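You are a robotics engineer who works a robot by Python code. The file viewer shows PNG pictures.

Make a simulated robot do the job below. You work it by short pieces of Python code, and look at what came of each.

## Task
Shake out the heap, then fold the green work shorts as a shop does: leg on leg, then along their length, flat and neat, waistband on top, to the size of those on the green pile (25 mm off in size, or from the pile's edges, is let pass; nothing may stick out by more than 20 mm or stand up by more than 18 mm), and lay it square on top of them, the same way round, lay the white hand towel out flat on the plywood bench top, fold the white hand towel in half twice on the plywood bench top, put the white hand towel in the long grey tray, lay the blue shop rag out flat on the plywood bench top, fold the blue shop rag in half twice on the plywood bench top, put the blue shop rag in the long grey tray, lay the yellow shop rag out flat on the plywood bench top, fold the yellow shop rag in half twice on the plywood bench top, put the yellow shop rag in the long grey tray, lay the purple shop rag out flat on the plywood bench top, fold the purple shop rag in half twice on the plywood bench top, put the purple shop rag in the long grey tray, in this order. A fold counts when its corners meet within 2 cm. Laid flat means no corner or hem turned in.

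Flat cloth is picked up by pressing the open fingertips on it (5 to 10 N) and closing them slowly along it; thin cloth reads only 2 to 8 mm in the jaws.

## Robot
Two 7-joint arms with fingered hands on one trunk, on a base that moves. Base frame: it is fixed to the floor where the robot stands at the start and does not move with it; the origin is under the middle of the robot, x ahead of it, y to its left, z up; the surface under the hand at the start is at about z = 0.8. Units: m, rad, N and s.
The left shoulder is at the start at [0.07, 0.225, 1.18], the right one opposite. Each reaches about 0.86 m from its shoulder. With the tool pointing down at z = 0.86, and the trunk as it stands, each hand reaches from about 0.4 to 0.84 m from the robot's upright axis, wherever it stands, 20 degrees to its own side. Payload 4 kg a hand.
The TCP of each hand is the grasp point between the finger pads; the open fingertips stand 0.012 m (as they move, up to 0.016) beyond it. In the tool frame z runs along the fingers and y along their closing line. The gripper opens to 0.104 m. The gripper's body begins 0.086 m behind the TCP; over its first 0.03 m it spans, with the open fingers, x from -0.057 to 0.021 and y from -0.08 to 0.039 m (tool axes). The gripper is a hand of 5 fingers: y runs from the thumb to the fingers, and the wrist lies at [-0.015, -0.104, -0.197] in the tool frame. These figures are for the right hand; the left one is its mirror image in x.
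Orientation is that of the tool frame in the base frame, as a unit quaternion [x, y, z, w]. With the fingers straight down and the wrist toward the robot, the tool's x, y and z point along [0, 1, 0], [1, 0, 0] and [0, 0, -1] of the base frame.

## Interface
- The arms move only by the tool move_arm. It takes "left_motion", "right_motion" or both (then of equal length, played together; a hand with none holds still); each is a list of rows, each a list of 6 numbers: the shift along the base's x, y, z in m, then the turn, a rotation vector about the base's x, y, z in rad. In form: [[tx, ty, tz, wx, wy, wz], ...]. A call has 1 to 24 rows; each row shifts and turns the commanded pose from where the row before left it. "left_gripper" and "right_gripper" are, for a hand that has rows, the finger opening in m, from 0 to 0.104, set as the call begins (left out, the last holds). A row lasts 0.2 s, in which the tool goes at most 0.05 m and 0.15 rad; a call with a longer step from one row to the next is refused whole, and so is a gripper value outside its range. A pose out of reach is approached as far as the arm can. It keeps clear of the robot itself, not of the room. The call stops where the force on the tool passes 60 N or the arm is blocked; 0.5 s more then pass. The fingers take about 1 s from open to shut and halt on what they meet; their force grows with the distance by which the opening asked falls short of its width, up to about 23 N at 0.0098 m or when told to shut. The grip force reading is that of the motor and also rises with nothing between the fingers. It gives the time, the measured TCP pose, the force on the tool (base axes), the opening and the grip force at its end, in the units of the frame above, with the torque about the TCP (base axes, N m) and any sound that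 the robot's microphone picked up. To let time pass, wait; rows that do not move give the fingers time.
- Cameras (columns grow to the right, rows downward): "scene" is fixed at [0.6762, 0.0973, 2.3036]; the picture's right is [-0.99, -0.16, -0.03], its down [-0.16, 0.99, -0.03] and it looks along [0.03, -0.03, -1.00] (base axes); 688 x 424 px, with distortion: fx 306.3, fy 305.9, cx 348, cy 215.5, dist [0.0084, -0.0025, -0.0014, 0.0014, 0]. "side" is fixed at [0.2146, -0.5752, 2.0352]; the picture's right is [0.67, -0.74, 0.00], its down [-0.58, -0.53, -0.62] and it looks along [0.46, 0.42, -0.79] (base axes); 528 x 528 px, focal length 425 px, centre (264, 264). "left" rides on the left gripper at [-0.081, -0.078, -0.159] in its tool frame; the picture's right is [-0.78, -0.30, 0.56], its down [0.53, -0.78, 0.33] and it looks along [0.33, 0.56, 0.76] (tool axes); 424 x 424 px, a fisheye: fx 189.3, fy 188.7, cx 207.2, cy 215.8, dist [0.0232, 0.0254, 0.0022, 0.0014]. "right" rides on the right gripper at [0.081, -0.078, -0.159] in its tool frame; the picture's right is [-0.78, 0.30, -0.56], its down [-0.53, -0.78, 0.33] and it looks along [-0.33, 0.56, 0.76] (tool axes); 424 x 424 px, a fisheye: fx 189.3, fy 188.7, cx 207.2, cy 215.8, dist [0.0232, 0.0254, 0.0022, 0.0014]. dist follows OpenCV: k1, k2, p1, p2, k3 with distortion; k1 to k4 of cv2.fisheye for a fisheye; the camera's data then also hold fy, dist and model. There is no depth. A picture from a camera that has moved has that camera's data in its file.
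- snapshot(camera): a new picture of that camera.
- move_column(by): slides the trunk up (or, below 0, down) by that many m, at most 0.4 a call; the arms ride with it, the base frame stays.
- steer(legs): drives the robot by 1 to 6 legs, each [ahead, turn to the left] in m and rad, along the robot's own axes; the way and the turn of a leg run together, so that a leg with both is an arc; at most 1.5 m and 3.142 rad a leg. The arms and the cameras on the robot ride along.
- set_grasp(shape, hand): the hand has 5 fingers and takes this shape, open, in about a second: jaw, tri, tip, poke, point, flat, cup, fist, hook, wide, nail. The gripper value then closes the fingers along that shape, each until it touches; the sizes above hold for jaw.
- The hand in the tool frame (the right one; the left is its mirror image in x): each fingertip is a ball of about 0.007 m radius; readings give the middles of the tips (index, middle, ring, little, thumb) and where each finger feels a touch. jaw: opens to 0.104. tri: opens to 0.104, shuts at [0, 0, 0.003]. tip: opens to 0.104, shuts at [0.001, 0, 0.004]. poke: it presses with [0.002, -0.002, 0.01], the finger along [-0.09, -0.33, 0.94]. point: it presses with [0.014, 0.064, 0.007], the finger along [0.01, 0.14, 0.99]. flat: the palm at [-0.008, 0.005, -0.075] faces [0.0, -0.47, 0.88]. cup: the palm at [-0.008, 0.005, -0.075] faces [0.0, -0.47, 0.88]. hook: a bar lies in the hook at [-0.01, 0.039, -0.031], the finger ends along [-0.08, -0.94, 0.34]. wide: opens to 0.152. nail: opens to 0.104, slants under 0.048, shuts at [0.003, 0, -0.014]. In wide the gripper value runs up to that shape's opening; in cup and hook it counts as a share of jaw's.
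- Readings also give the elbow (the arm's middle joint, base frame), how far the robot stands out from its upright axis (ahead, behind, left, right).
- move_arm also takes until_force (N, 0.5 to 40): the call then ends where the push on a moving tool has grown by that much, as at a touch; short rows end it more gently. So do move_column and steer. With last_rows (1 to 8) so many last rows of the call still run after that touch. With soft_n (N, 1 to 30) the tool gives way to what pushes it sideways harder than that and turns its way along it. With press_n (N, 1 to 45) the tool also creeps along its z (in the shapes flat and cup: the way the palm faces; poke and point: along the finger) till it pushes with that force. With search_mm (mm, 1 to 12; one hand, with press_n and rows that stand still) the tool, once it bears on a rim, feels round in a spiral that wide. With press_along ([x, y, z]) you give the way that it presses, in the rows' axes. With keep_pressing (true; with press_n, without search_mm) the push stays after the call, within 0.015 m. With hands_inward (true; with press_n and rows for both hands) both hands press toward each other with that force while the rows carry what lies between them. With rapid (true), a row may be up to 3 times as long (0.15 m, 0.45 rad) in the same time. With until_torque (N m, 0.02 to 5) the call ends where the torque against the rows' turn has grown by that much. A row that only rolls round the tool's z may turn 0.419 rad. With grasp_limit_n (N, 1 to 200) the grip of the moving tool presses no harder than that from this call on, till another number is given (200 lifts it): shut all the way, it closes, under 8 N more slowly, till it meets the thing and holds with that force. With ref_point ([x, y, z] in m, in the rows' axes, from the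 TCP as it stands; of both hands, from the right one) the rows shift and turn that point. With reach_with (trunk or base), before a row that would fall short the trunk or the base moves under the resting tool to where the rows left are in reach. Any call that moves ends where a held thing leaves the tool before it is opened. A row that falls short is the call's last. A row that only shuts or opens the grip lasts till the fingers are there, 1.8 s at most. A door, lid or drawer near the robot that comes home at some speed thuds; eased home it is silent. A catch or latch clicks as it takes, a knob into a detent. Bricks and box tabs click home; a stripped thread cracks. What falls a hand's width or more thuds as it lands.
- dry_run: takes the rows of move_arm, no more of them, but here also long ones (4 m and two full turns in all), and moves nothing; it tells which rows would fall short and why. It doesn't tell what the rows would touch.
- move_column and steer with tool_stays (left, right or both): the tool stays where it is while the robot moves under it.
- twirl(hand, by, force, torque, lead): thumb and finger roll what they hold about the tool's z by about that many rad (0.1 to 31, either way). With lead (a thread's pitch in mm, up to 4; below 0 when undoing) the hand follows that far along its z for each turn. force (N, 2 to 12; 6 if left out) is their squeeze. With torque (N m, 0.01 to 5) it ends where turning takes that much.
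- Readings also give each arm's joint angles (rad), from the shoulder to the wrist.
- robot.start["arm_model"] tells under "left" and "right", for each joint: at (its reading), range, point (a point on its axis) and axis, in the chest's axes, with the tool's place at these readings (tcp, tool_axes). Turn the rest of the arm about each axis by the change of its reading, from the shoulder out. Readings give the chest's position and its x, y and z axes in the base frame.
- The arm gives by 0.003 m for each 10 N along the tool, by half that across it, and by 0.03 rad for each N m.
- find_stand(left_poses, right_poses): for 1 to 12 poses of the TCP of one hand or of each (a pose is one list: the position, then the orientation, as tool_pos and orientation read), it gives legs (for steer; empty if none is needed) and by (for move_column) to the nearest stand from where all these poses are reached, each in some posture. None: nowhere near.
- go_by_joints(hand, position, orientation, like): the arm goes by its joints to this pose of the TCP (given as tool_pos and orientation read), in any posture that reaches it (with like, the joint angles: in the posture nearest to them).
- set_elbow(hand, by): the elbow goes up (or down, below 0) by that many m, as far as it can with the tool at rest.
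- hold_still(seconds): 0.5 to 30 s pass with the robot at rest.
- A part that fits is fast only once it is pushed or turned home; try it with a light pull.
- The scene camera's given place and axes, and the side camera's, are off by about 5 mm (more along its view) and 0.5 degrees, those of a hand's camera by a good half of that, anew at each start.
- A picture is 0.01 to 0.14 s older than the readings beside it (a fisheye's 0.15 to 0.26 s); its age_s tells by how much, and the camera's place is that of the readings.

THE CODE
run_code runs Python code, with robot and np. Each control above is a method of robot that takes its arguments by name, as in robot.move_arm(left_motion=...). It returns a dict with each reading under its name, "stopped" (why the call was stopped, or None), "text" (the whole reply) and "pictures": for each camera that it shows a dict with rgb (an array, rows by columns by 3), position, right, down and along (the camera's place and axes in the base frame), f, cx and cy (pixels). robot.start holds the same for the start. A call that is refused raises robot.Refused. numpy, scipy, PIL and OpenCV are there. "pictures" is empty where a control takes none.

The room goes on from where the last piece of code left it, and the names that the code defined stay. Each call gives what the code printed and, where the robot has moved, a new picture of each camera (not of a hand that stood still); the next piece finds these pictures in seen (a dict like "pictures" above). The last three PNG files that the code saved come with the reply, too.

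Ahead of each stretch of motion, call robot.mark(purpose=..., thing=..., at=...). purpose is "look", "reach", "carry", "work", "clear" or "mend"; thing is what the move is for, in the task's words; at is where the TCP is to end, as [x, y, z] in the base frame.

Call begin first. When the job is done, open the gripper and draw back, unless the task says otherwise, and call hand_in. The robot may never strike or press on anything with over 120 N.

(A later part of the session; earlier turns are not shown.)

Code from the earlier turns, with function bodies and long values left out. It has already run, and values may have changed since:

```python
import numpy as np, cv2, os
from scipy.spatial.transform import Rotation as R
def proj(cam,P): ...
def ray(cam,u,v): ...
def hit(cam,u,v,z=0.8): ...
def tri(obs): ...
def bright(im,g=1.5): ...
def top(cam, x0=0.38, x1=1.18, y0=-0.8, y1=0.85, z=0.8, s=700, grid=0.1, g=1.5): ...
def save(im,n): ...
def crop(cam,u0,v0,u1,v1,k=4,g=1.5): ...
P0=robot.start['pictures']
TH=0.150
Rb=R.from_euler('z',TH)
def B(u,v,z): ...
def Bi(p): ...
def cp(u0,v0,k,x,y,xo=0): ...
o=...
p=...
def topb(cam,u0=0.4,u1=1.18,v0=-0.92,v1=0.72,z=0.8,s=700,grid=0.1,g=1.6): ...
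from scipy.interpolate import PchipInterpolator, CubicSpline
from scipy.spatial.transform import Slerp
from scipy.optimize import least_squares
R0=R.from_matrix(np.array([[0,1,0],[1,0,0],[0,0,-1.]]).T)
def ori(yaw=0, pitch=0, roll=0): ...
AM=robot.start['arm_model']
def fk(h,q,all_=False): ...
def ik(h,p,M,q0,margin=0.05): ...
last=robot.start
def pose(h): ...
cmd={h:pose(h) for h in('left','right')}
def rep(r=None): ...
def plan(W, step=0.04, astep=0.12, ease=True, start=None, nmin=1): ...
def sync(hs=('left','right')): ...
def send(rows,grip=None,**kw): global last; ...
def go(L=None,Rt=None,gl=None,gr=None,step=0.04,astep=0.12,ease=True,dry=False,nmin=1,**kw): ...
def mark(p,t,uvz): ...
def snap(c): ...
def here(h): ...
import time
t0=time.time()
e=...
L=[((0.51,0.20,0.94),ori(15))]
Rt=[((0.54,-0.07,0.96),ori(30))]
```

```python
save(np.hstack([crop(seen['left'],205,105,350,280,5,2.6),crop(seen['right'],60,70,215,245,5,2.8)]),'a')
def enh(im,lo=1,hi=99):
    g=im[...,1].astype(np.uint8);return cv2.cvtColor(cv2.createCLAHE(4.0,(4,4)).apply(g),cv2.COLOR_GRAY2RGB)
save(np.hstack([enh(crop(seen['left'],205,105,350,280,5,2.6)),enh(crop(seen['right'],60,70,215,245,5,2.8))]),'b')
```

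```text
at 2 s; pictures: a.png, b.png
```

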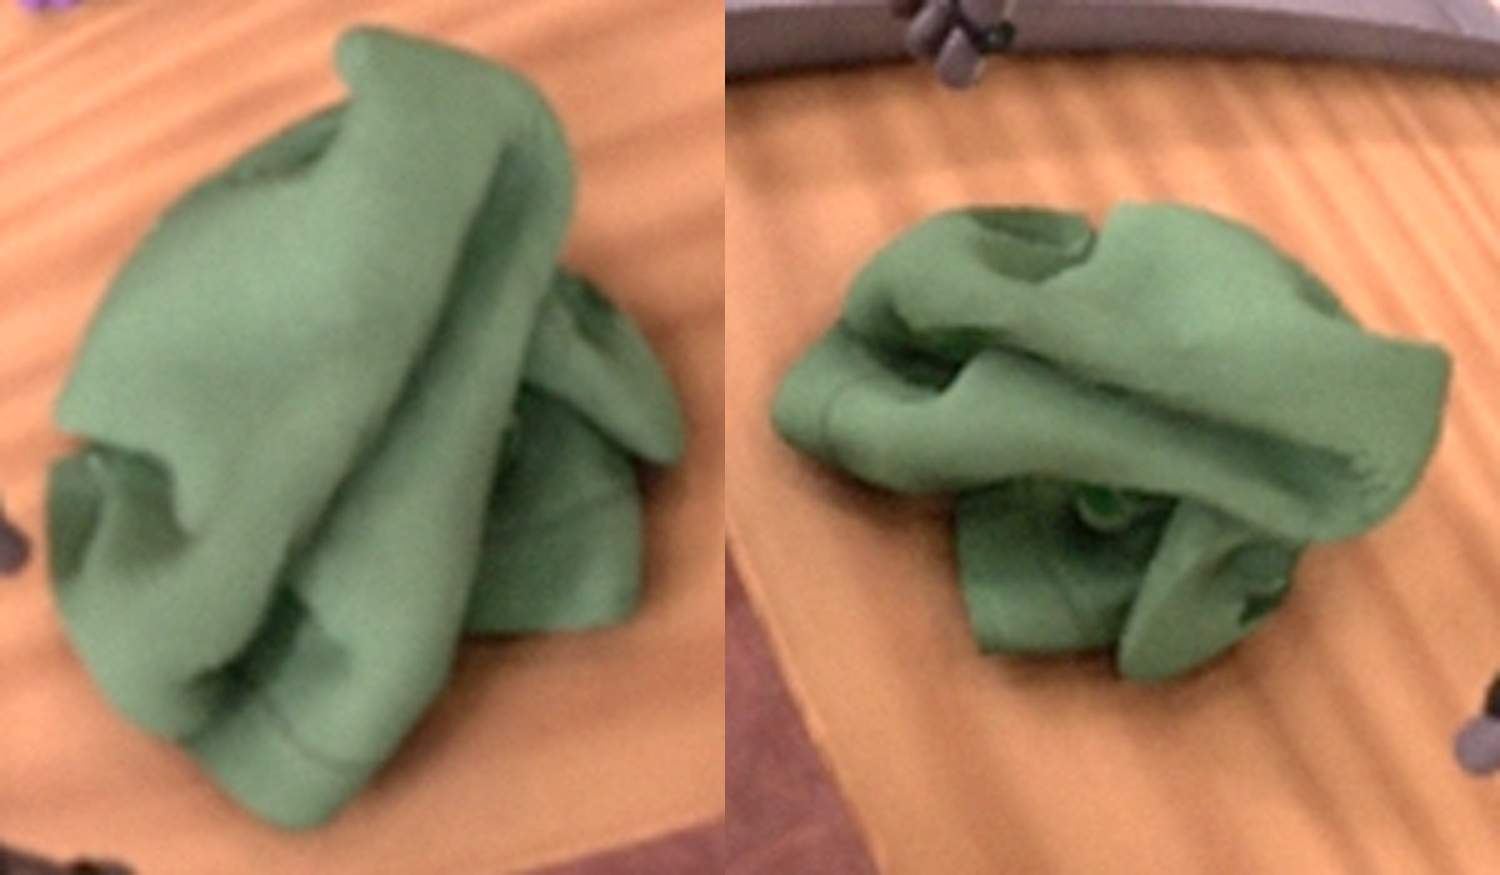

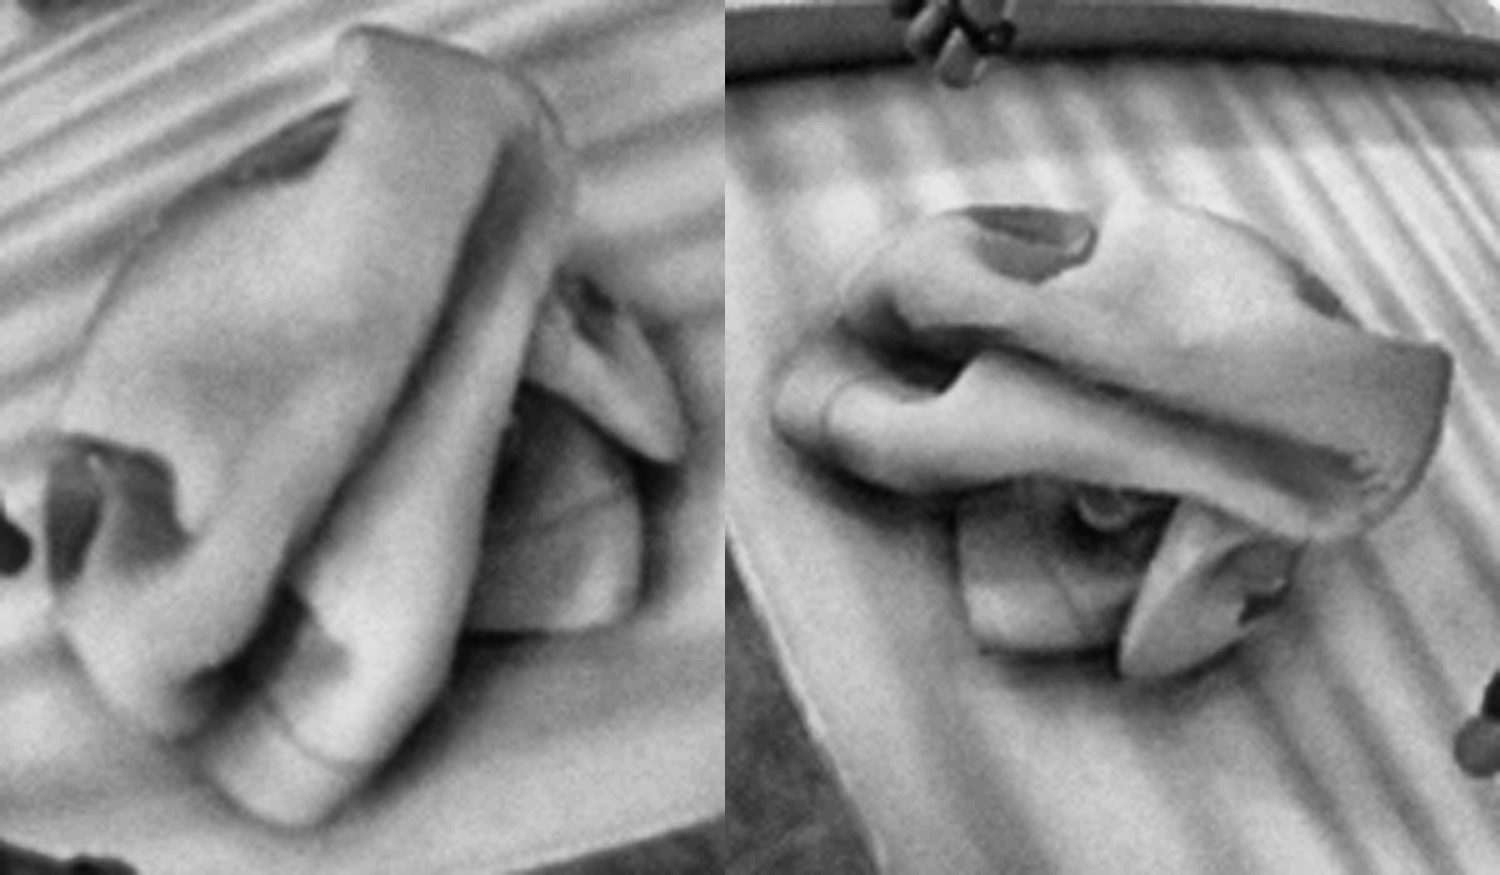

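```python
def t2(l,r):
    p,e=tri([(seen['left'],*cp(205,105,5,*l)),(seen['right'],*cp(60,70,5,*r,725))]);return Bi(p).round(3),np.round(e,4)
for n,l,r in [('peak',(350,32),(1448,352)),('C1',(628,622),(982,655)),('C1 line',(634,490),(1088,645)),('C2tip',(298,828),(772,410)),('C2line R',(365,775),(835,450)),('C2line L',(258,700),(880,372)),('C2 left',(185,745),(835,325)),('bump',(310,590),(975,355)),('C3',(675,462),(1135,680))]:
    print(n,*t2(l,r))
q,e=ik('right',B(0.54,-0.05,0.95)-np.array(last['chest position']),ori(50).as_matrix(),np.array([0.9,0.8,-0.6,1.9,0.9,-1.5,0.3]));print(q,e,fk('right',q,True)[2][3])
```

```text
peak [0.704 0.082 0.904] [0.0012 0.0012]
C1 [0.534 0.07  0.796] [0.0007 0.0007]
C1 line [0.57  0.055 0.805] [0.0017 0.0017]
C2tip [0.497 0.184 0.812] [0.0013 0.0013]
C2line R [0.511 0.16  0.811] [0.0012 0.0012]
C2line L [0.542 0.191 0.808] [0.0011 0.0011]
C2 left [0.533 0.219 0.808] [0.0016 0.0016]
bump [0.559 0.156 0.851] [0.0014 0.0014]
C3 [0.58  0.037 0.798] [0.001 0.001]
[ 0.98059155  0.26901077 -0.87375328  1.67225214  0.96653087 -1.41692657
  0.01954736] 1.6974538662590783e-05 [ 0.34464784 -0.29805591 -0.1685732 ]
at 2 s; pictures: none, as the robot has not moved
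```

```python
mark('reach','green work shorts',(0.53,-0.09,0.95))
last=robot.go_by_joints(hand='right',position=B(0.53,-0.09,0.95).tolist(),orientation=ori(45).as_quat().tolist(),like=[0.9,0.6,-0.6,1.8,0.95,-1.5,0.1]);sync();rep()
mark('reach','green work shorts',(0.512,0.178,0.812))
go([((0.510,0.178,0.875),ori(45)),((0.512,0.178,0.835),ori(45))],gl=0.052);rep()
send({'left':[[0,0,-0.005,0,0,0]]*8},until_force=5);rep()
print(last['text'])
```

```text
t 7.4 stopped None base [0.0015, -0.0014, -0.003] chest z 1.1798
  left uvz [0.5106 0.1997 0.9394] yaw 15 z [ 0.  0. -1.] F [-0.1, -0.4, 0.2] w 0.0701 g 0.1 q [ 0.58  0.87 -0.55  2.27  0.53 -1.84  1.15] el [0.27 0.43 1.  ]
  right uvz [ 0.5306 -0.0897  0.951 ] yaw 45 z [ 0.  0. -1.] F [0.0, 0.3, 0.9] w 0.0613 g 0.0 q [ 0.91  0.34 -0.79  1.77  0.92 -1.47  0.06] el [ 0.28 -0.37  0.99]
t 9.4 stopped None base [0.0015, -0.0014, -0.003] chest z 1.1808
  left uvz [0.5119 0.1773 0.8338] yaw 45 z [ 0.  0. -1.] F [-0.3, -0.4, 0.1] w 0.0516 g 0.0 q [ 0.78  0.78 -1.11  2.04  0.41 -1.93  1.89] el [0.31 0.4  1.01]
  right uvz [ 0.529  -0.091   0.9498] yaw 45 z [ 0.  0. -1.] F [-0.8, 0.3, -0.4] w 0.0613 g 0.1 q [ 0.91  0.34 -0.79  1.77  0.92 -1.47  0.06] el [ 0.27 -0.37  1.  ]
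t 11.2 stopped stopped in row 7 (left hand): the force on the tool changed by as much as was asked; the commanded pose now lies on the row's line, as far along as the tool got base [0.0015, -0.0014, -0.003] chest z 1.1807
  left uvz [0.5108 0.1785 0.8135] yaw 45 z [ 0.01  0.   -1.  ] F [0.0, 0.3, 1.8] w 0.0516 g 0.2 q [ 0.74  0.77 -1.13  2.    0.37 -1.89  1.9 ] el [0.31 0.4  1.  ]
  right uvz [ 0.5286 -0.0909  0.9501] yaw 45 z [ 0.  0. -1.] F [0.4, -0.3, -0.6] w 0.0613 g 0.0 q [ 0.91  0.34 -0.79  1.77  0.92 -1.47  0.06] el [ 0.27 -0.37  1.  ]
t: 11.2
left_tool_pos: [0.4784, 0.2528, 0.8135]
left_orientation: [0.311, 0.95, 0.003, 0.002]
left_contact_force: [0.0, 0.3, 1.8]
left_ft_torque: [0.04, 0.0, -0.01]
left_width: 0.0516
left_finger_force: 0.2
left_shape: jaw
left_fingertips: [[-0.0064, 0.0326, 0.0034], [0.0115, 0.0331, 0.0033], [0.0263, 0.034, -0.0001], [0.0425, 0.035, -0.0116], [-0.0002, -0.0343, 0.0033]]
left_joint angles: [0.742, 0.771, -1.131, 2.005, 0.37, -1.888, 1.901]
left_elbow: [0.2462, 0.4439, 1.0049]
right_tool_pos: [0.5363, -0.0109, 0.9501]
right_orientation: [0.314, 0.949, 0.0, 0.0]
right_contact_force: [0.4, -0.3, -0.6]
right_ft_torque: [-0.03, 0.0, -0.01]
right_width: 0.0613
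right_finger_force: 0.0
right_shape: jaw
right_fingertips: [[0.0062, 0.0374, 0.0042], [-0.0107, 0.0371, 0.0047], [-0.0272, 0.0382, 0.0007], [-0.0424, 0.0405, -0.0128], [0.0002, -0.0371, 0.003]]
right_joint angles: [0.906, 0.344, -0.789, 1.773, 0.923, -1.468, 0.058]
right_elbow: [0.3249, -0.3221, 0.9969]
left joints allow a turn about the tool's z of: [4.712, -1.047]
trunk travel left (down, up): [-0.676, 0.264]
robot x, y, heading: [0.0015, -0.0014, -0.003]
stands out: [0.608, 0.27, 0.516, 0.397]
chest position: [0.0007, 0.0001, 1.1807]
chest axes: [[1.0, 0.0, 0.0003], [0.0, 1.0, 0.0001], [-0.0003, -0.0001, 1.0]]
stopped in row 7 (left hand): the force on the tool changed by as much as was asked; the commanded pose now lies on the row's line, as far along as the tool got
at 11 s; pictures: scene, right, left, side
```

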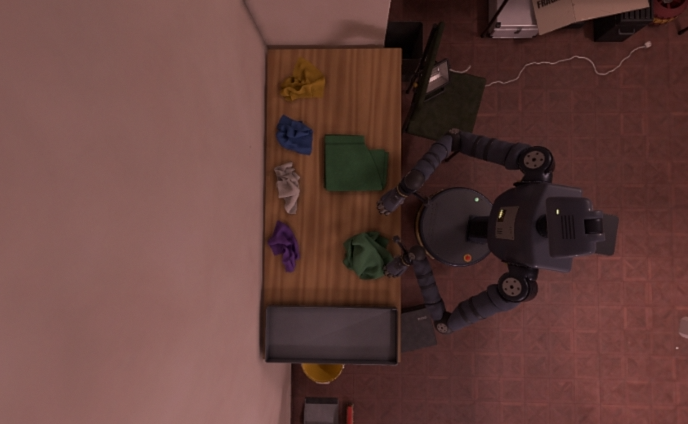

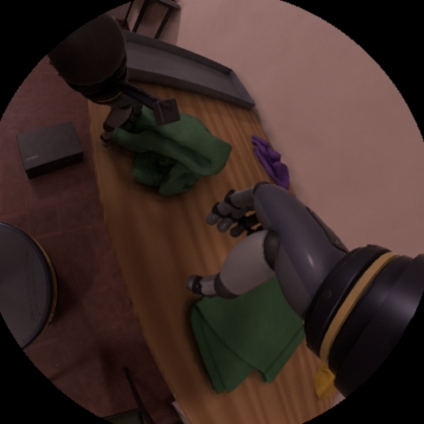

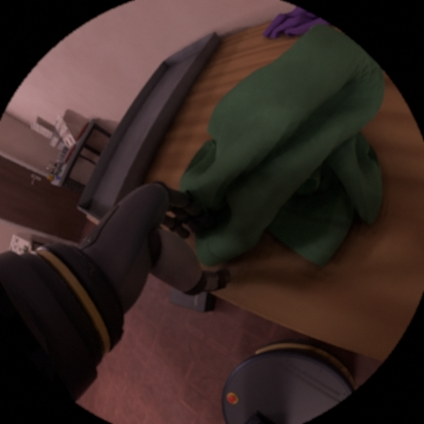

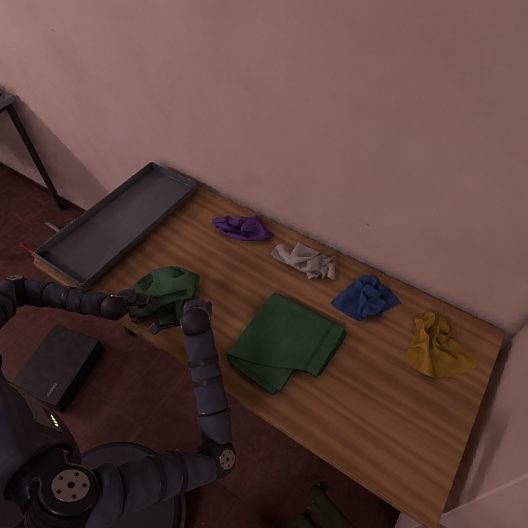

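```python
Z=[0,0,0,0,0,0]
send({'left':[Z]*3},press_n=6);rep()
send({'left':[Z]*5},{'left':0.0},press_n=6);rep()
print(last['text'])
save(crop(last['pictures']['left'],130,140,330,320,5,2.6),'a')
```

```text
t 12.4 stopped None base [0.0015, -0.0014, -0.003] chest z 1.1814
  left uvz [0.5108 0.1783 0.8135] yaw 45 z [ 0.01  0.   -1.  ] F [0.1, -0.2, 5.2] w 0.0515 g 0.1 q [ 0.74  0.77 -1.13  2.01  0.37 -1.88  1.9 ] el [0.31 0.4  1.  ]
  right uvz [ 0.5285 -0.0911  0.9503] yaw 45 z [ 0.  0. -1.] F [0.2, 0.5, 0.3] w 0.0613 g 0.0 q [ 0.91  0.34 -0.79  1.77  0.92 -1.47  0.06] el [ 0.27 -0.37  1.  ]
t 14.3 stopped None base [0.0015, -0.0014, -0.003] chest z 1.1814
  left uvz [0.5121 0.1781 0.815 ] yaw 45 z [ 0.01 -0.   -1.  ] F [0.9, 2.8, 8.1] w 0.0013 g 0.1 q [ 0.74  0.77 -1.13  2.    0.37 -1.88  1.9 ] el [0.3 0.4 1. ]
  right uvz [ 0.5296 -0.0902  0.9513] yaw 45 z [ 0.  0. -1.] F [-0.2, -0.2, -0.2] w 0.0613 g 0.0 q [ 0.91  0.34 -0.79  1.77  0.92 -1.47  0.06] el [ 0.27 -0.37  1.  ]
t: 14.3
left_tool_pos: [0.4797, 0.2526, 0.815]
left_orientation: [0.31, 0.951, 0.001, 0.004]
left_contact_force: [0.9, 2.8, 8.1]
left_mean force: [1.43, 1.57, 6.22]
left_ft_torque: [0.07, -0.1, 0.01]
left_width: 0.0013
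left_finger_force: 0.1
left_shape: jaw
left_fingertips: [[-0.0064, 0.0086, 0.0045], [0.0106, 0.0081, 0.0037], [0.0268, 0.006, 0.0016], [0.0424, 0.0067, -0.0119], [-0.0005, -0.0115, 0.0042]]
left_joint angles: [0.74, 0.771, -1.126, 2.005, 0.37, -1.885, 1.901]
left_elbow: [0.2404, 0.4439, 1.0016]
right_tool_pos: [0.5371, -0.0101, 0.9513]
right_orientation: [0.314, 0.949, 0.001, 0.001]
right_contact_force: [-0.2, -0.2, -0.2]
right_mean force: [0.11, 0.24, -0.09]
right_ft_torque: [-0.01, -0.03, 0.02]
right_width: 0.0613
right_finger_force: 0.0
right_shape: jaw
right_fingertips: [[0.0062, 0.0374, 0.0042], [-0.0107, 0.0371, 0.0047], [-0.0272, 0.0382, 0.0007], [-0.0424, 0.0405, -0.0128], [0.0002, -0.0371, 0.003]]
right_joint angles: [0.906, 0.344, -0.789, 1.773, 0.923, -1.468, 0.058]
right_elbow: [0.3249, -0.3221, 0.9969]
left joints allow a turn about the tool's z of: [4.712, -1.047]
trunk travel left (down, up): [-0.676, 0.264]
robot x, y, heading: [0.0015, -0.0014, -0.003]
stands out: [0.608, 0.27, 0.517, 0.397]
chest position: [-0.0012, 0.0007, 1.1814]
chest axes: [[1.0, 0.0, 0.0005], [0.0, 1.0, 0.0001], [-0.0005, -0.0001, 1.0]]
Traceback (most recent call last):
  File "code11", line 6, in <module>
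    save(crop(last['pictures']['left'],130,140,330,320,5,2.6),'a')
              ~~~~~~~~~~~~~~~~^^^^^^^^
KeyError: 'left'
at 14 s; pictures: scene, left, side
```

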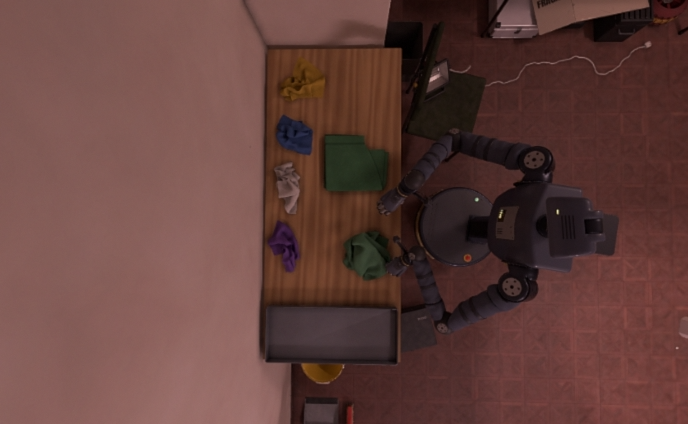

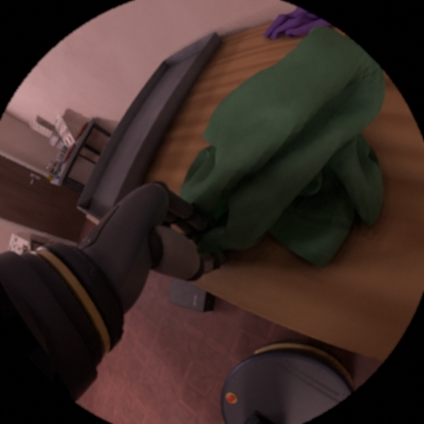

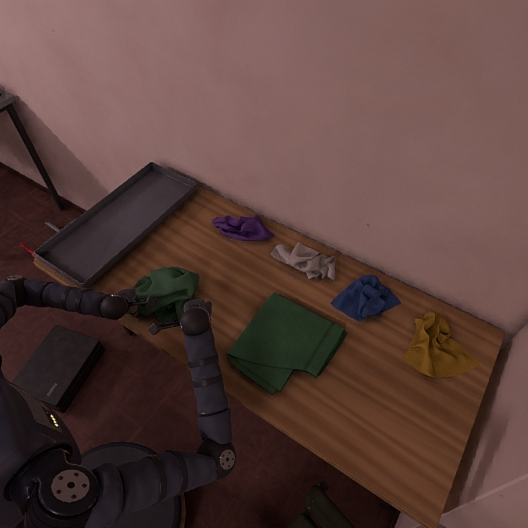

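```python
mark('work','green work shorts',(0.53,0.27,0.95))
go([((0.512,0.18,0.85),ori(45)),((0.53,0.27,0.95),ori(0))],step=0.025);rep()
print(last['left_fingertips'])
```

```text
t 16.6 stopped None base [0.0015, -0.0014, -0.003] chest z 1.1814
  left uvz [0.53   0.2683 0.9459] yaw -0 z [-0.   -0.01 -1.  ] F [-0.2, -0.1, -0.9] w 0.0 g 22.6 q [ 0.85  1.37 -0.91  2.17  0.91 -1.22  0.99] el [0.22 0.52 1.14]
  right uvz [ 0.5294 -0.0887  0.9486] yaw 45 z [ 0.  0. -1.] F [-0.4, -0.7, -0.1] w 0.0613 g 0.1 q [ 0.91  0.34 -0.79  1.77  0.92 -1.47  0.06] el [ 0.27 -0.37  1.  ]
[[-0.0075, 0.0069, 0.0052], [0.0128, 0.0057, 0.0036], [0.0278, 0.0002, 0.001], [0.0427, 0.0022, -0.0116], [-0.0016, -0.0096, 0.0041]]
at 17 s; pictures: scene, left, side
```

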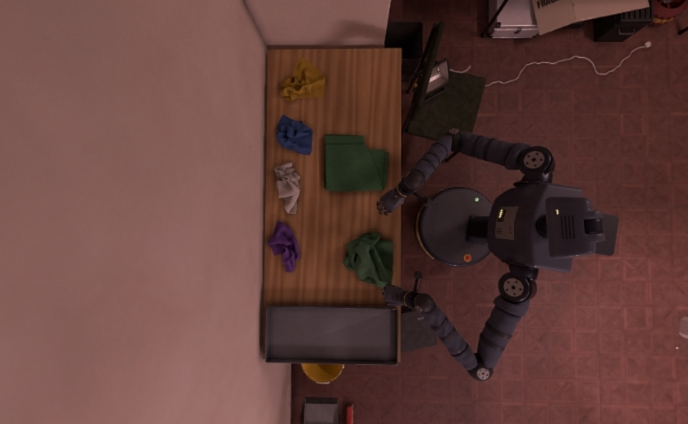

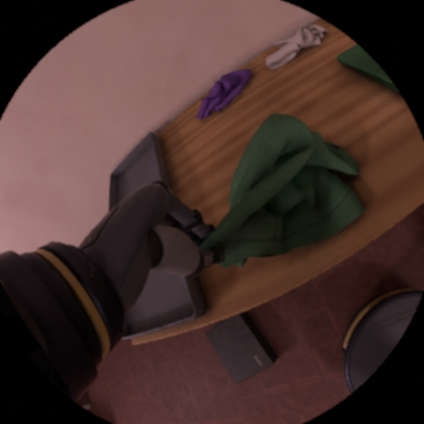

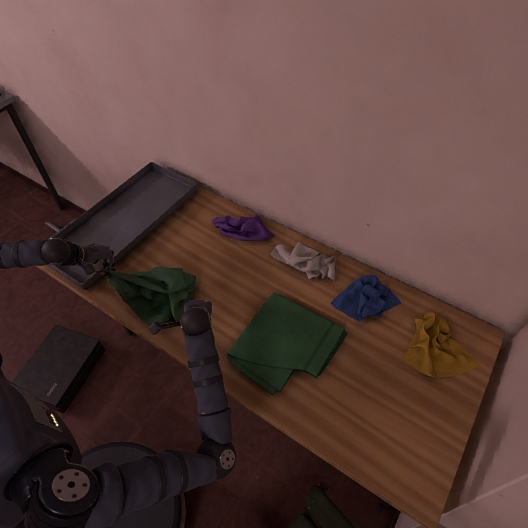

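```python
cr=snap('right');cl=seen['left']
save(np.hstack([crop(cl,185,105,375,285,4,2.8),crop(cr,70,50,250,230,4,2.8)]),'a')
save(np.hstack([enh(crop(cl,185,105,375,285,4,2.8)),enh(crop(cr,70,50,250,230,4,2.8))]),'b')
```

```text
at 17 s; pictures: a.png, b.png
```

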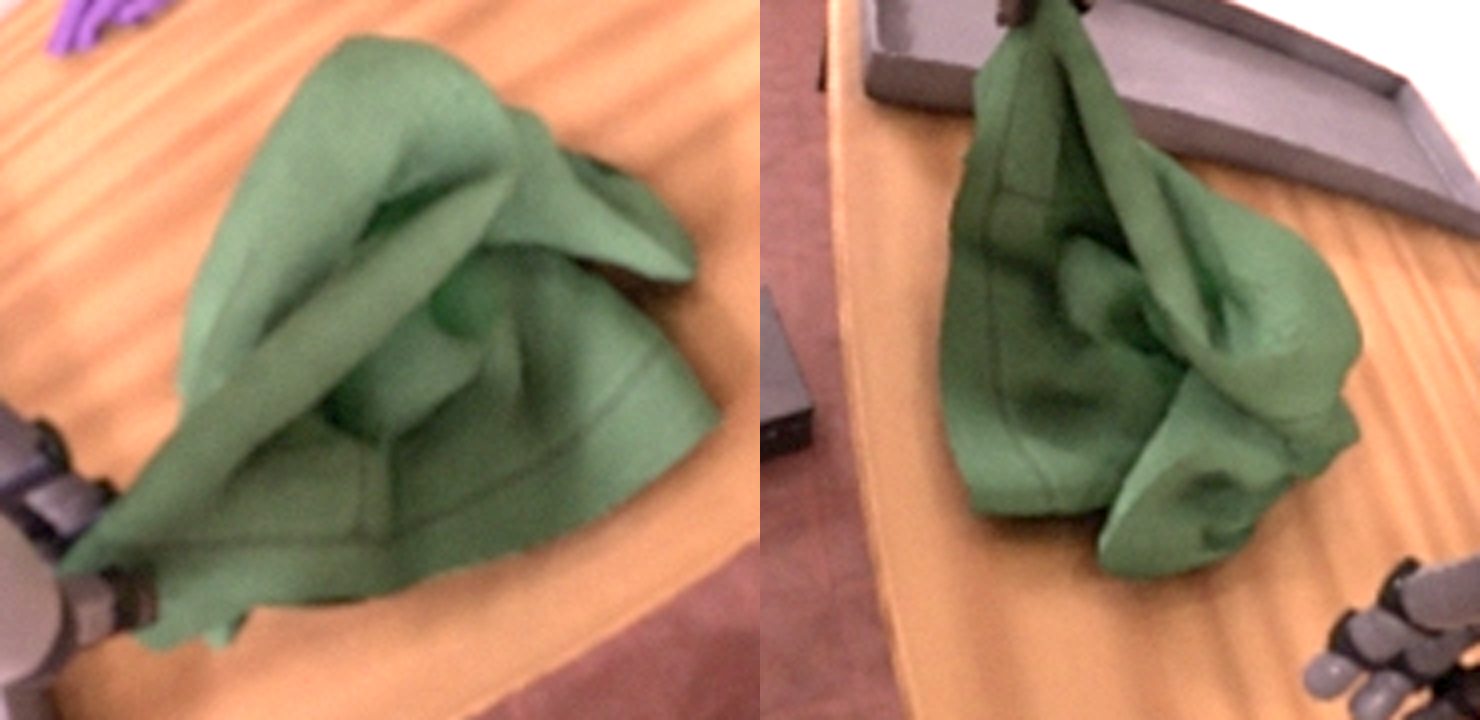

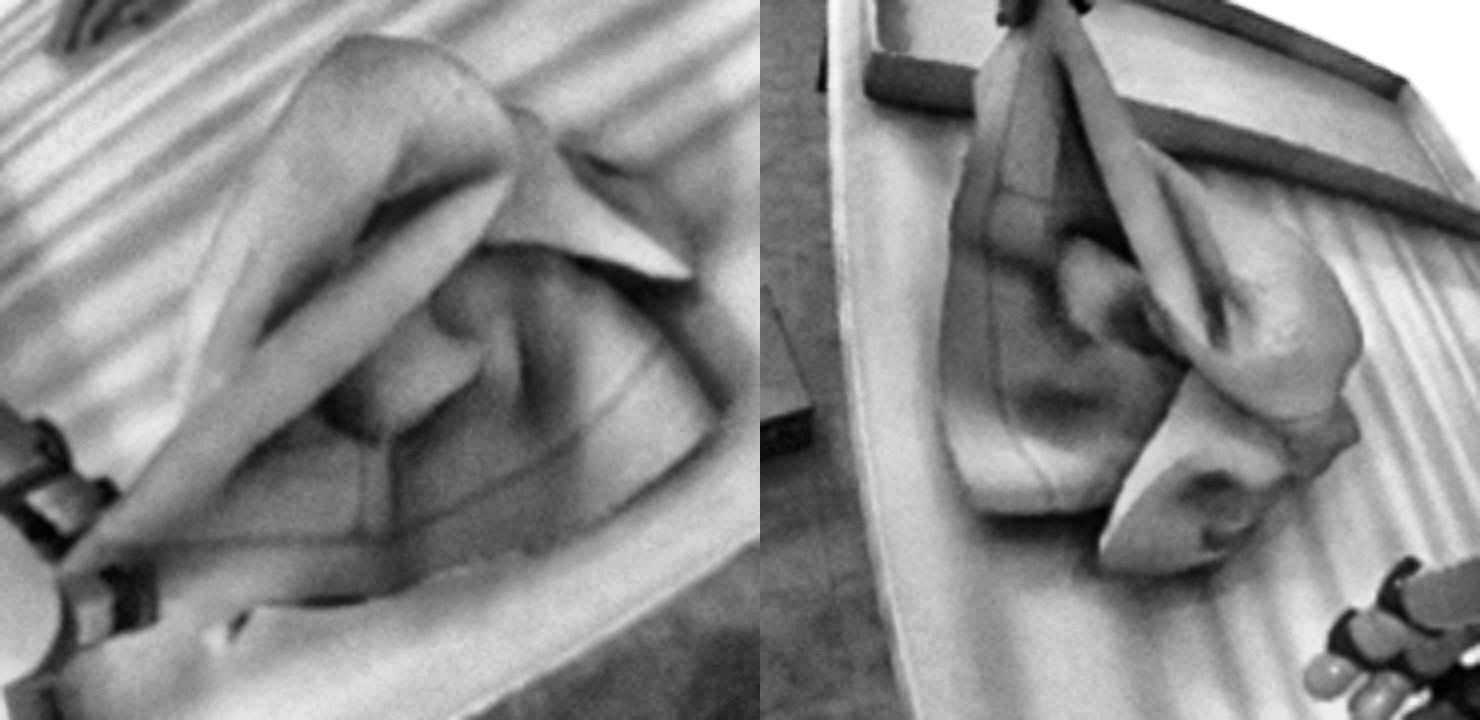

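```python
def t2(l,r):
    p,e=tri([(cl,*cp(185,105,4,*l)),(cr,*cp(70,50,4,*r,760))]);return Bi(p).round(3),np.round(e,4)
for n,l,r in [('C1',(722,418),(975,512)),('C1 line',(668,350),(1057,510)),('fly',(390,535),(988,245)),('fly2',(358,540),(997,190)),('C3',(692,275),(1105,570))]:
    print(n,*t2(l,r))
save(np.hstack([topb(c,0.42,0.8,-0.05,0.35,z=0.805,s=1200,g=2.6,grid=0.05) for c in (cl,cr,seen['scene'])]),'a')
```

```text
C1 [0.514 0.075 0.809] [0.0002 0.0002]
C1 line [0.551 0.073 0.807] [0.0023 0.0023]
fly [0.534 0.208 0.847] [0.0014 0.0014]
fly2 [0.53  0.215 0.876] [0.0002 0.0002]
C3 [0.571 0.041 0.803] [0.0005 0.0005]
at 17 s; pictures: a.png
```

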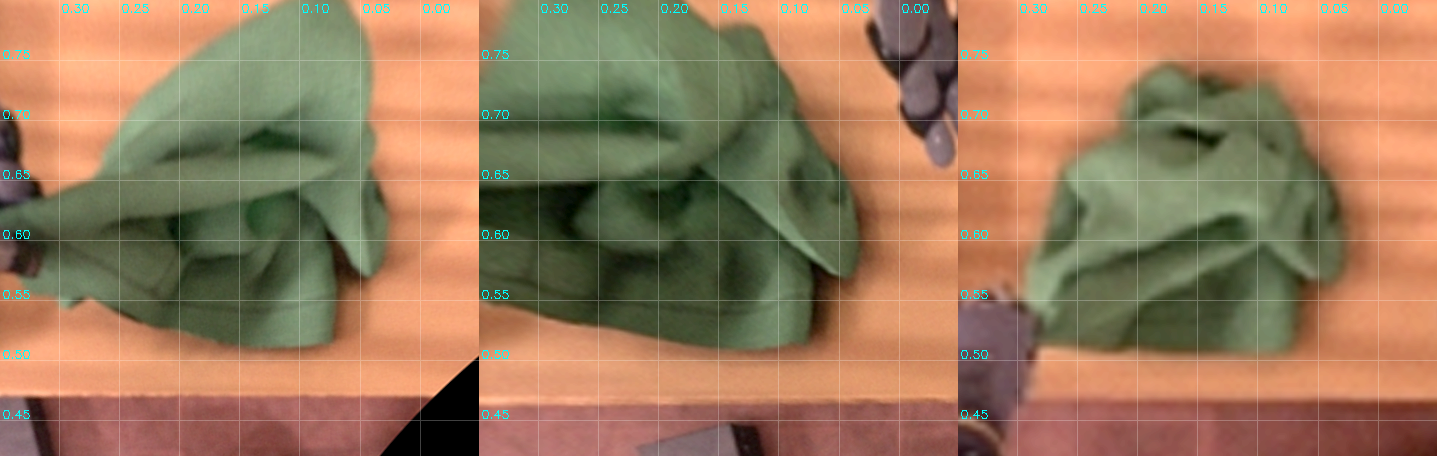

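```python
def touch(hs,f=4,maxd=0.045):
    if isinstance(hs,str): hs=[hs]
    return send({h:[[0,0,-0.005,0,0,0]]*int(maxd/0.005) for h in hs},until_force=f)
def pinch(hs,f=6,n=7):
    if isinstance(hs,str): hs=[hs]
    send({h:[Z]*2 for h in hs},press_n=f)
    z={h:round(Bi(last[h+'_tool_pos'])[2],4) for h in hs}
    send({h:[Z]*n for h in hs},{h:0.0 for h in hs},press_n=f)
    print('pinch z',z,{h:(last[h+'_width'],last[h+'_finger_force'],last.get(h+'_mean force')) for h in hs})
mark('reach','green work shorts',(0.528,0.086,0.812))
go(Rt=[((0.525,0.07,0.88),ori(78)),((0.528,0.086,0.83),ori(80))],gr=0.05);rep()
touch('right');rep()
pinch('right');rep();print(last['right_fingertips'])
```

```text
t 19.1 stopped None base [0.0015, -0.0014, -0.003] chest z 1.1813
  left uvz [0.5295 0.2686 0.9455] yaw -0 z [-0.   -0.01 -1.  ] F [1.8, -0.2, -1.2] w 0.0 g 22.6 q [ 0.85  1.37 -0.91  2.18  0.91 -1.22  1.  ] el [0.22 0.52 1.14]
  right uvz [0.5275 0.0867 0.8286] yaw 80 z [ 0.   -0.01 -1.  ] F [0.5, -0.2, -0.1] w 0.05 g 0.0 q [ 0.98 -0.03 -1.14  1.17  1.18 -1.14 -0.58] el [ 0.32 -0.25  1.  ]
t 20.7 stopped stopped in row 5 (right hand): the force on the tool changed by as much as was asked; the commanded pose now lies on the row's line, as far along as the tool got base [0.0015, -0.0014, -0.003] chest z 1.1811
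  left uvz [0.5291 0.2687 0.9459] yaw -0 z [-0.   -0.01 -1.  ] F [-0.2, -1.0, -1.5] w 0.0 g 22.8 q [ 0.85  1.37 -0.91  2.18  0.91 -1.22  1.  ] el [0.22 0.52 1.14]
  right uvz [0.5273 0.0856 0.8151] yaw 80 z [ 0.  0. -1.] F [-0.2, 0.2, 1.4] w 0.0498 g 0.0 q [ 0.99 -0.02 -1.2   1.16  1.23 -1.07 -0.58] el [ 0.32 -0.25  1.01]
pinch z {'right': np.float64(0.8133)} {'right': (0.0001, 23.2, [-0.25, 2.15, 5.93])}
t 24.1 stopped None base [0.0015, -0.0014, -0.003] chest z 1.1803
  left uvz [0.5288 0.2686 0.9459] yaw -0 z [-0.   -0.01 -1.  ] F [0.2, -1.7, -2.3] w 0.0 g 23.3 q [ 0.85  1.37 -0.91  2.18  0.91 -1.22  1.  ] el [0.22 0.52 1.14]
  right uvz [0.528  0.0873 0.8149] yaw 80 z [ 0.01  0.01 -1.  ] F [-0.7, 2.3, 7.4] w 0.0001 g 23.2 q [ 0.99 -0.02 -1.2   1.15  1.23 -1.07 -0.59] el [ 0.31 -0.25  1.01]
[[0.0056, 0.0123, 0.0042], [-0.0109, 0.007, 0.005], [-0.0288, 0.0023, -0.0001], [-0.0425, 0.0041, -0.0115], [0.0006, -0.0063, 0.0035]]
at 24 s; pictures: scene, right, side
```

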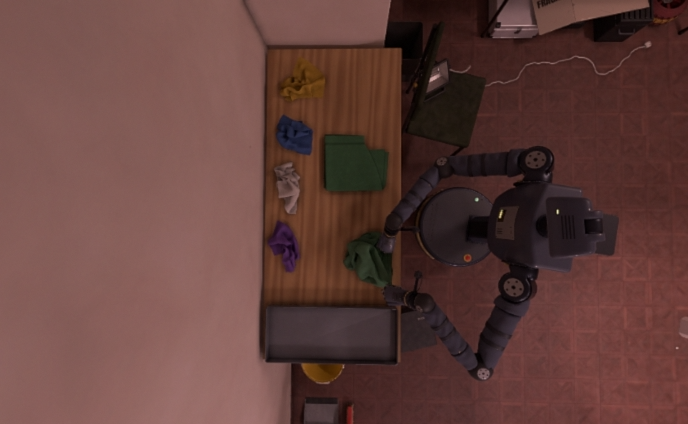

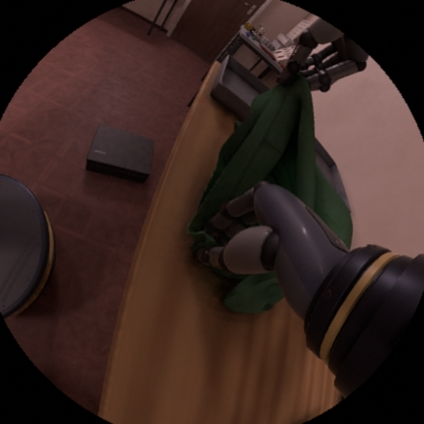

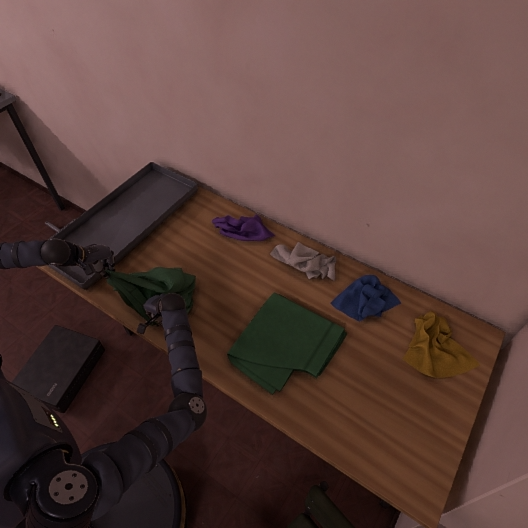

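```python
L=[((0.55,0.25,0.97),ori(-25,5)),((0.62,0.225,1.15),ori(-50,30))]
Rt=[((0.55,0.04,0.93),ori(70,5)),((0.62,-0.015,1.15),ori(50,30))]
go(L,Rt,dry=True)
mark('work','green work shorts',(0.62,0.225,1.39))
go(L,Rt,step=0.03);rep()
def column(by,**kw):
    global last
    last=robot.move_column(by=by,**kw);sync();return last
column(0.24);rep()
```

```text
dry 11 every row is in reach
left fingertips at the last pose, as now bent (base frame): [[0.58, 0.303, 1.145], [0.591, 0.319, 1.145], [0.597, 0.334, 1.145], [0.604, 0.349, 1.157], [0.572, 0.317, 1.138]]
right fingertips at the last pose, as now bent (base frame): [[0.617, 0.09, 1.149], [0.629, 0.077, 1.145], [0.64, 0.063, 1.147], [0.651, 0.052, 1.159], [0.614, 0.073, 1.141]]
t 27.6 stopped None base [0.0015, -0.0014, -0.003] chest z 1.1814
  left uvz [0.6197 0.2227 1.1483] yaw -50 z [ 0.32 -0.39 -0.87] F [1.8, -4.5, -1.7] w 0.0 g 23.0 q [ 1.04  1.25 -0.64  1.72  1.88 -0.91 -0.4 ] el [0.26 0.5  1.14]
  right uvz [ 0.6194 -0.0157  1.1464] yaw 50 z [ 0.32  0.38 -0.87] F [-1.0, 3.8, -0.7] w 0.0001 g 23.0 q [ 1.23  0.26 -0.78  1.55  1.16 -1.04 -0.02] el [ 0.33 -0.35  1.09]
t 31.3 stopped None base [0.0015, -0.0014, -0.003] chest z 1.4207
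  left uvz [0.6206 0.2244 1.3861] yaw -50 z [ 0.32 -0.39 -0.87] F [1.1, -3.9, -1.2] w 0.0 g 22.7 q [ 1.06  1.26 -0.67  1.72  1.9  -0.89 -0.41] el [0.25 0.5  1.38]
  right uvz [ 0.6195 -0.0145  1.3862] yaw 50 z [ 0.32  0.38 -0.87] F [-1.7, 4.0, -1.0] w 0.0001 g 22.8 q [ 1.24  0.27 -0.79  1.55  1.17 -1.03 -0.02] el [ 0.33 -0.35  1.33]
at 31 s; pictures: scene, right, left, side
```

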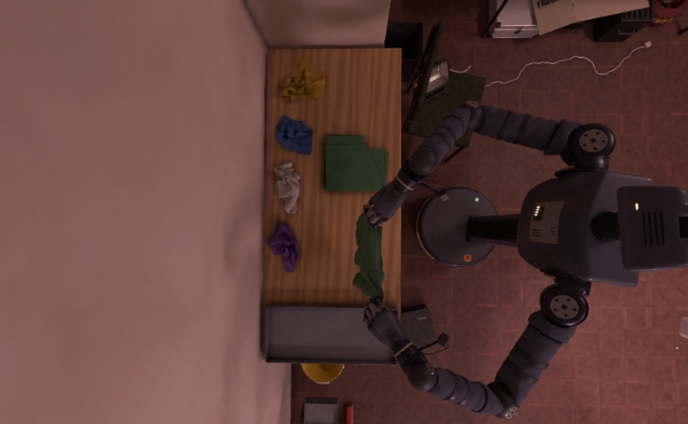

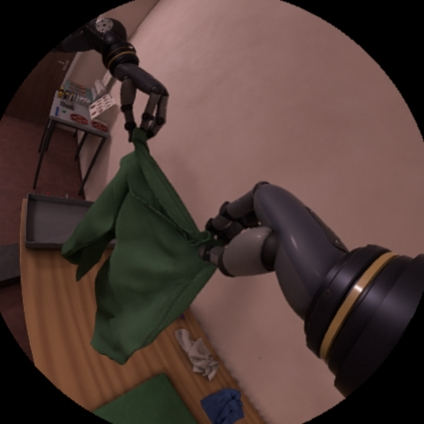

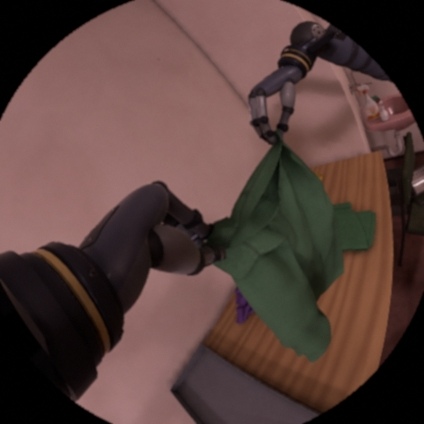

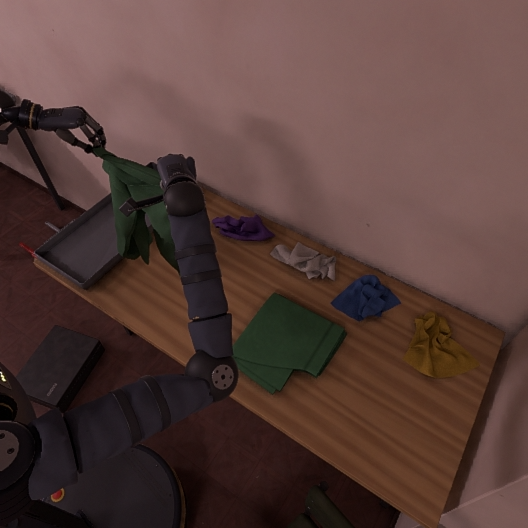

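```python
cl=seen['left'];cr=seen['right']
save(np.hstack([crop(cl,180,110,380,380,3,2.6),crop(cr,45,110,245,380,3,2.6)]),'a')
save(np.hstack([enh(crop(cl,180,110,380,380,3,2.6)),enh(crop(cr,45,110,245,380,3,2.6))]),'b')
save(np.hstack([crop(seen['side'],80,120,220,290,5,2.4),crop(seen['scene'],320,180,420,350,5,2.4)]),'c')
```

```text
at 31 s; pictures: a.png, b.png, c.png
```

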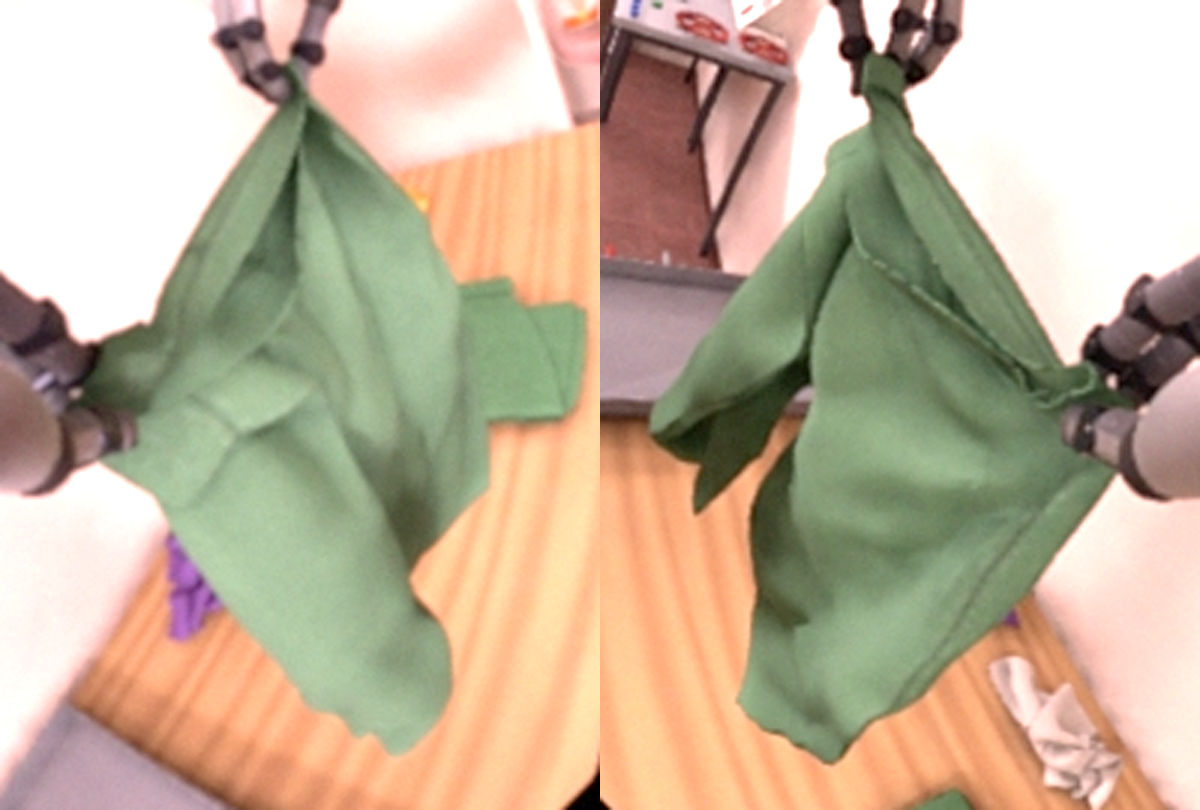

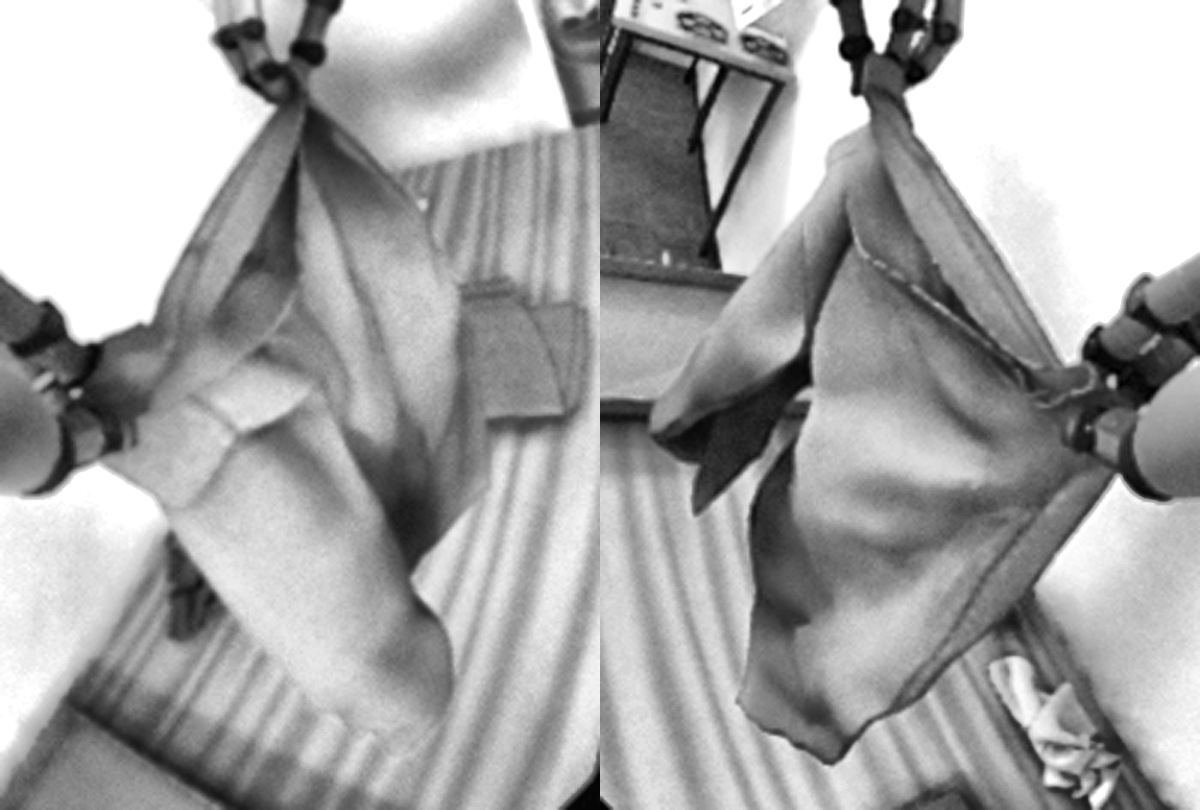

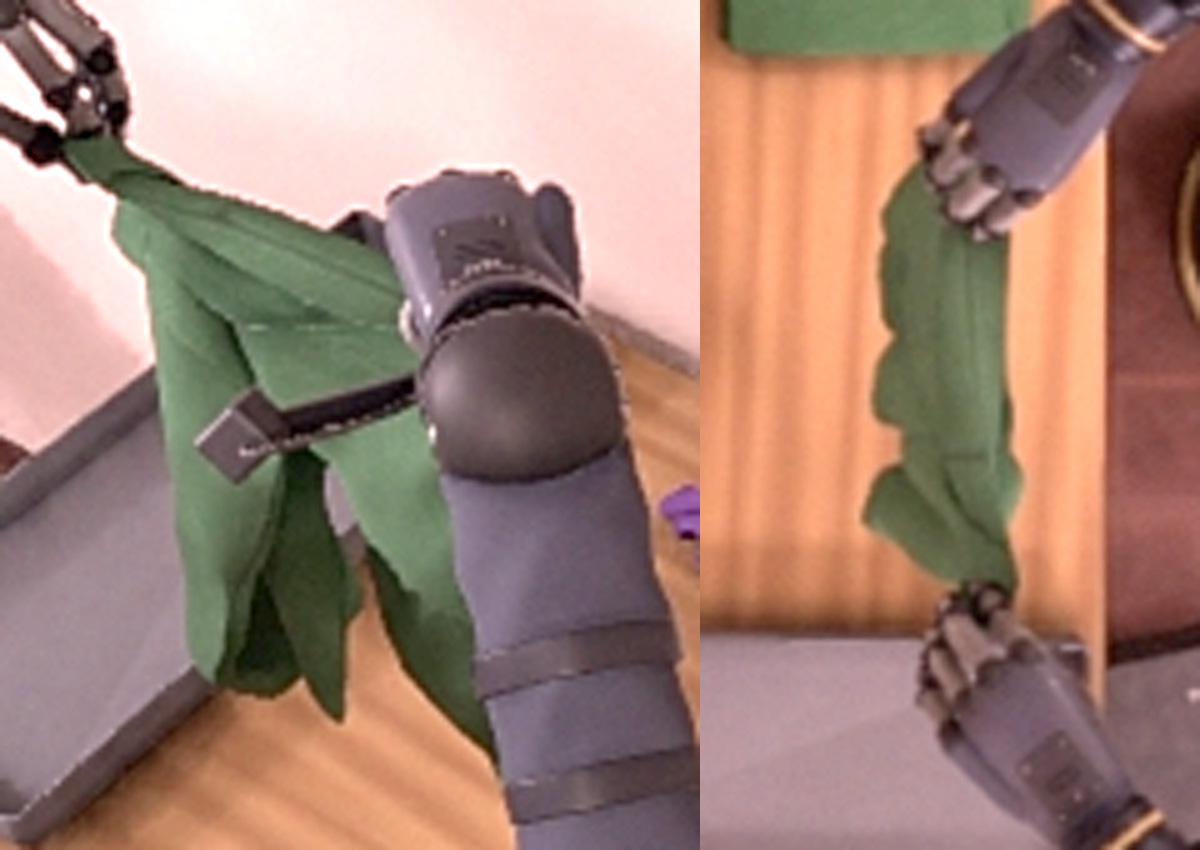

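```python
def steer(legs,**kw):
    global last
    last=robot.steer(legs=legs,**kw);sync()
    x,y,hd=last['robot x, y, heading'];print('base uv',Bi([x,y,0])[:2].round(3),'heading',round(np.degrees(hd-TH),1),last['stopped']);return last
mark('carry','green work shorts',(0.92,0.17,1.30))
steer([[0.18,0.153]]);rep()
L=[((0.92,0.168,1.31),ori(-45,35))];Rt=[((0.92,-0.068,1.31),ori(45,35))]
go(L,Rt,dry=True)
```

```text
base uv [ 0.18  -0.014] heading 0.0 None
t 33.6 stopped None base [0.1806, 0.0129, 0.15] chest z 1.4202
  left uvz [0.7579 0.3016 1.3861] yaw -41 z [ 0.37 -0.34 -0.87] F [1.9, -3.3, -0.7] w 0.0 g 23.1 q [ 1.06  1.26 -0.67  1.72  1.9  -0.9  -0.41] el [0.36 0.52 1.38]
  right uvz [0.7959 0.0662 1.3851] yaw 59 z [ 0.26  0.43 -0.87] F [-0.9, 3.9, -0.1] w 0.0001 g 23.1 q [ 1.24  0.27 -0.79  1.55  1.17 -1.03 -0.02] el [ 0.56 -0.31  1.33]
dry 7 every row is in reach
left fingertips at the last pose, as now bent (base frame): [[0.888, 0.292, 1.311], [0.896, 0.309, 1.31], [0.9, 0.325, 1.31], [0.905, 0.341, 1.322], [0.877, 0.303, 1.302]]
right fingertips at the last pose, as now bent (base frame): [[0.921, 0.083, 1.315], [0.934, 0.071, 1.311], [0.942, 0.055, 1.313], [0.951, 0.042, 1.324], [0.917, 0.069, 1.308]]
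at 34 s; pictures: scene, right, left, side
```

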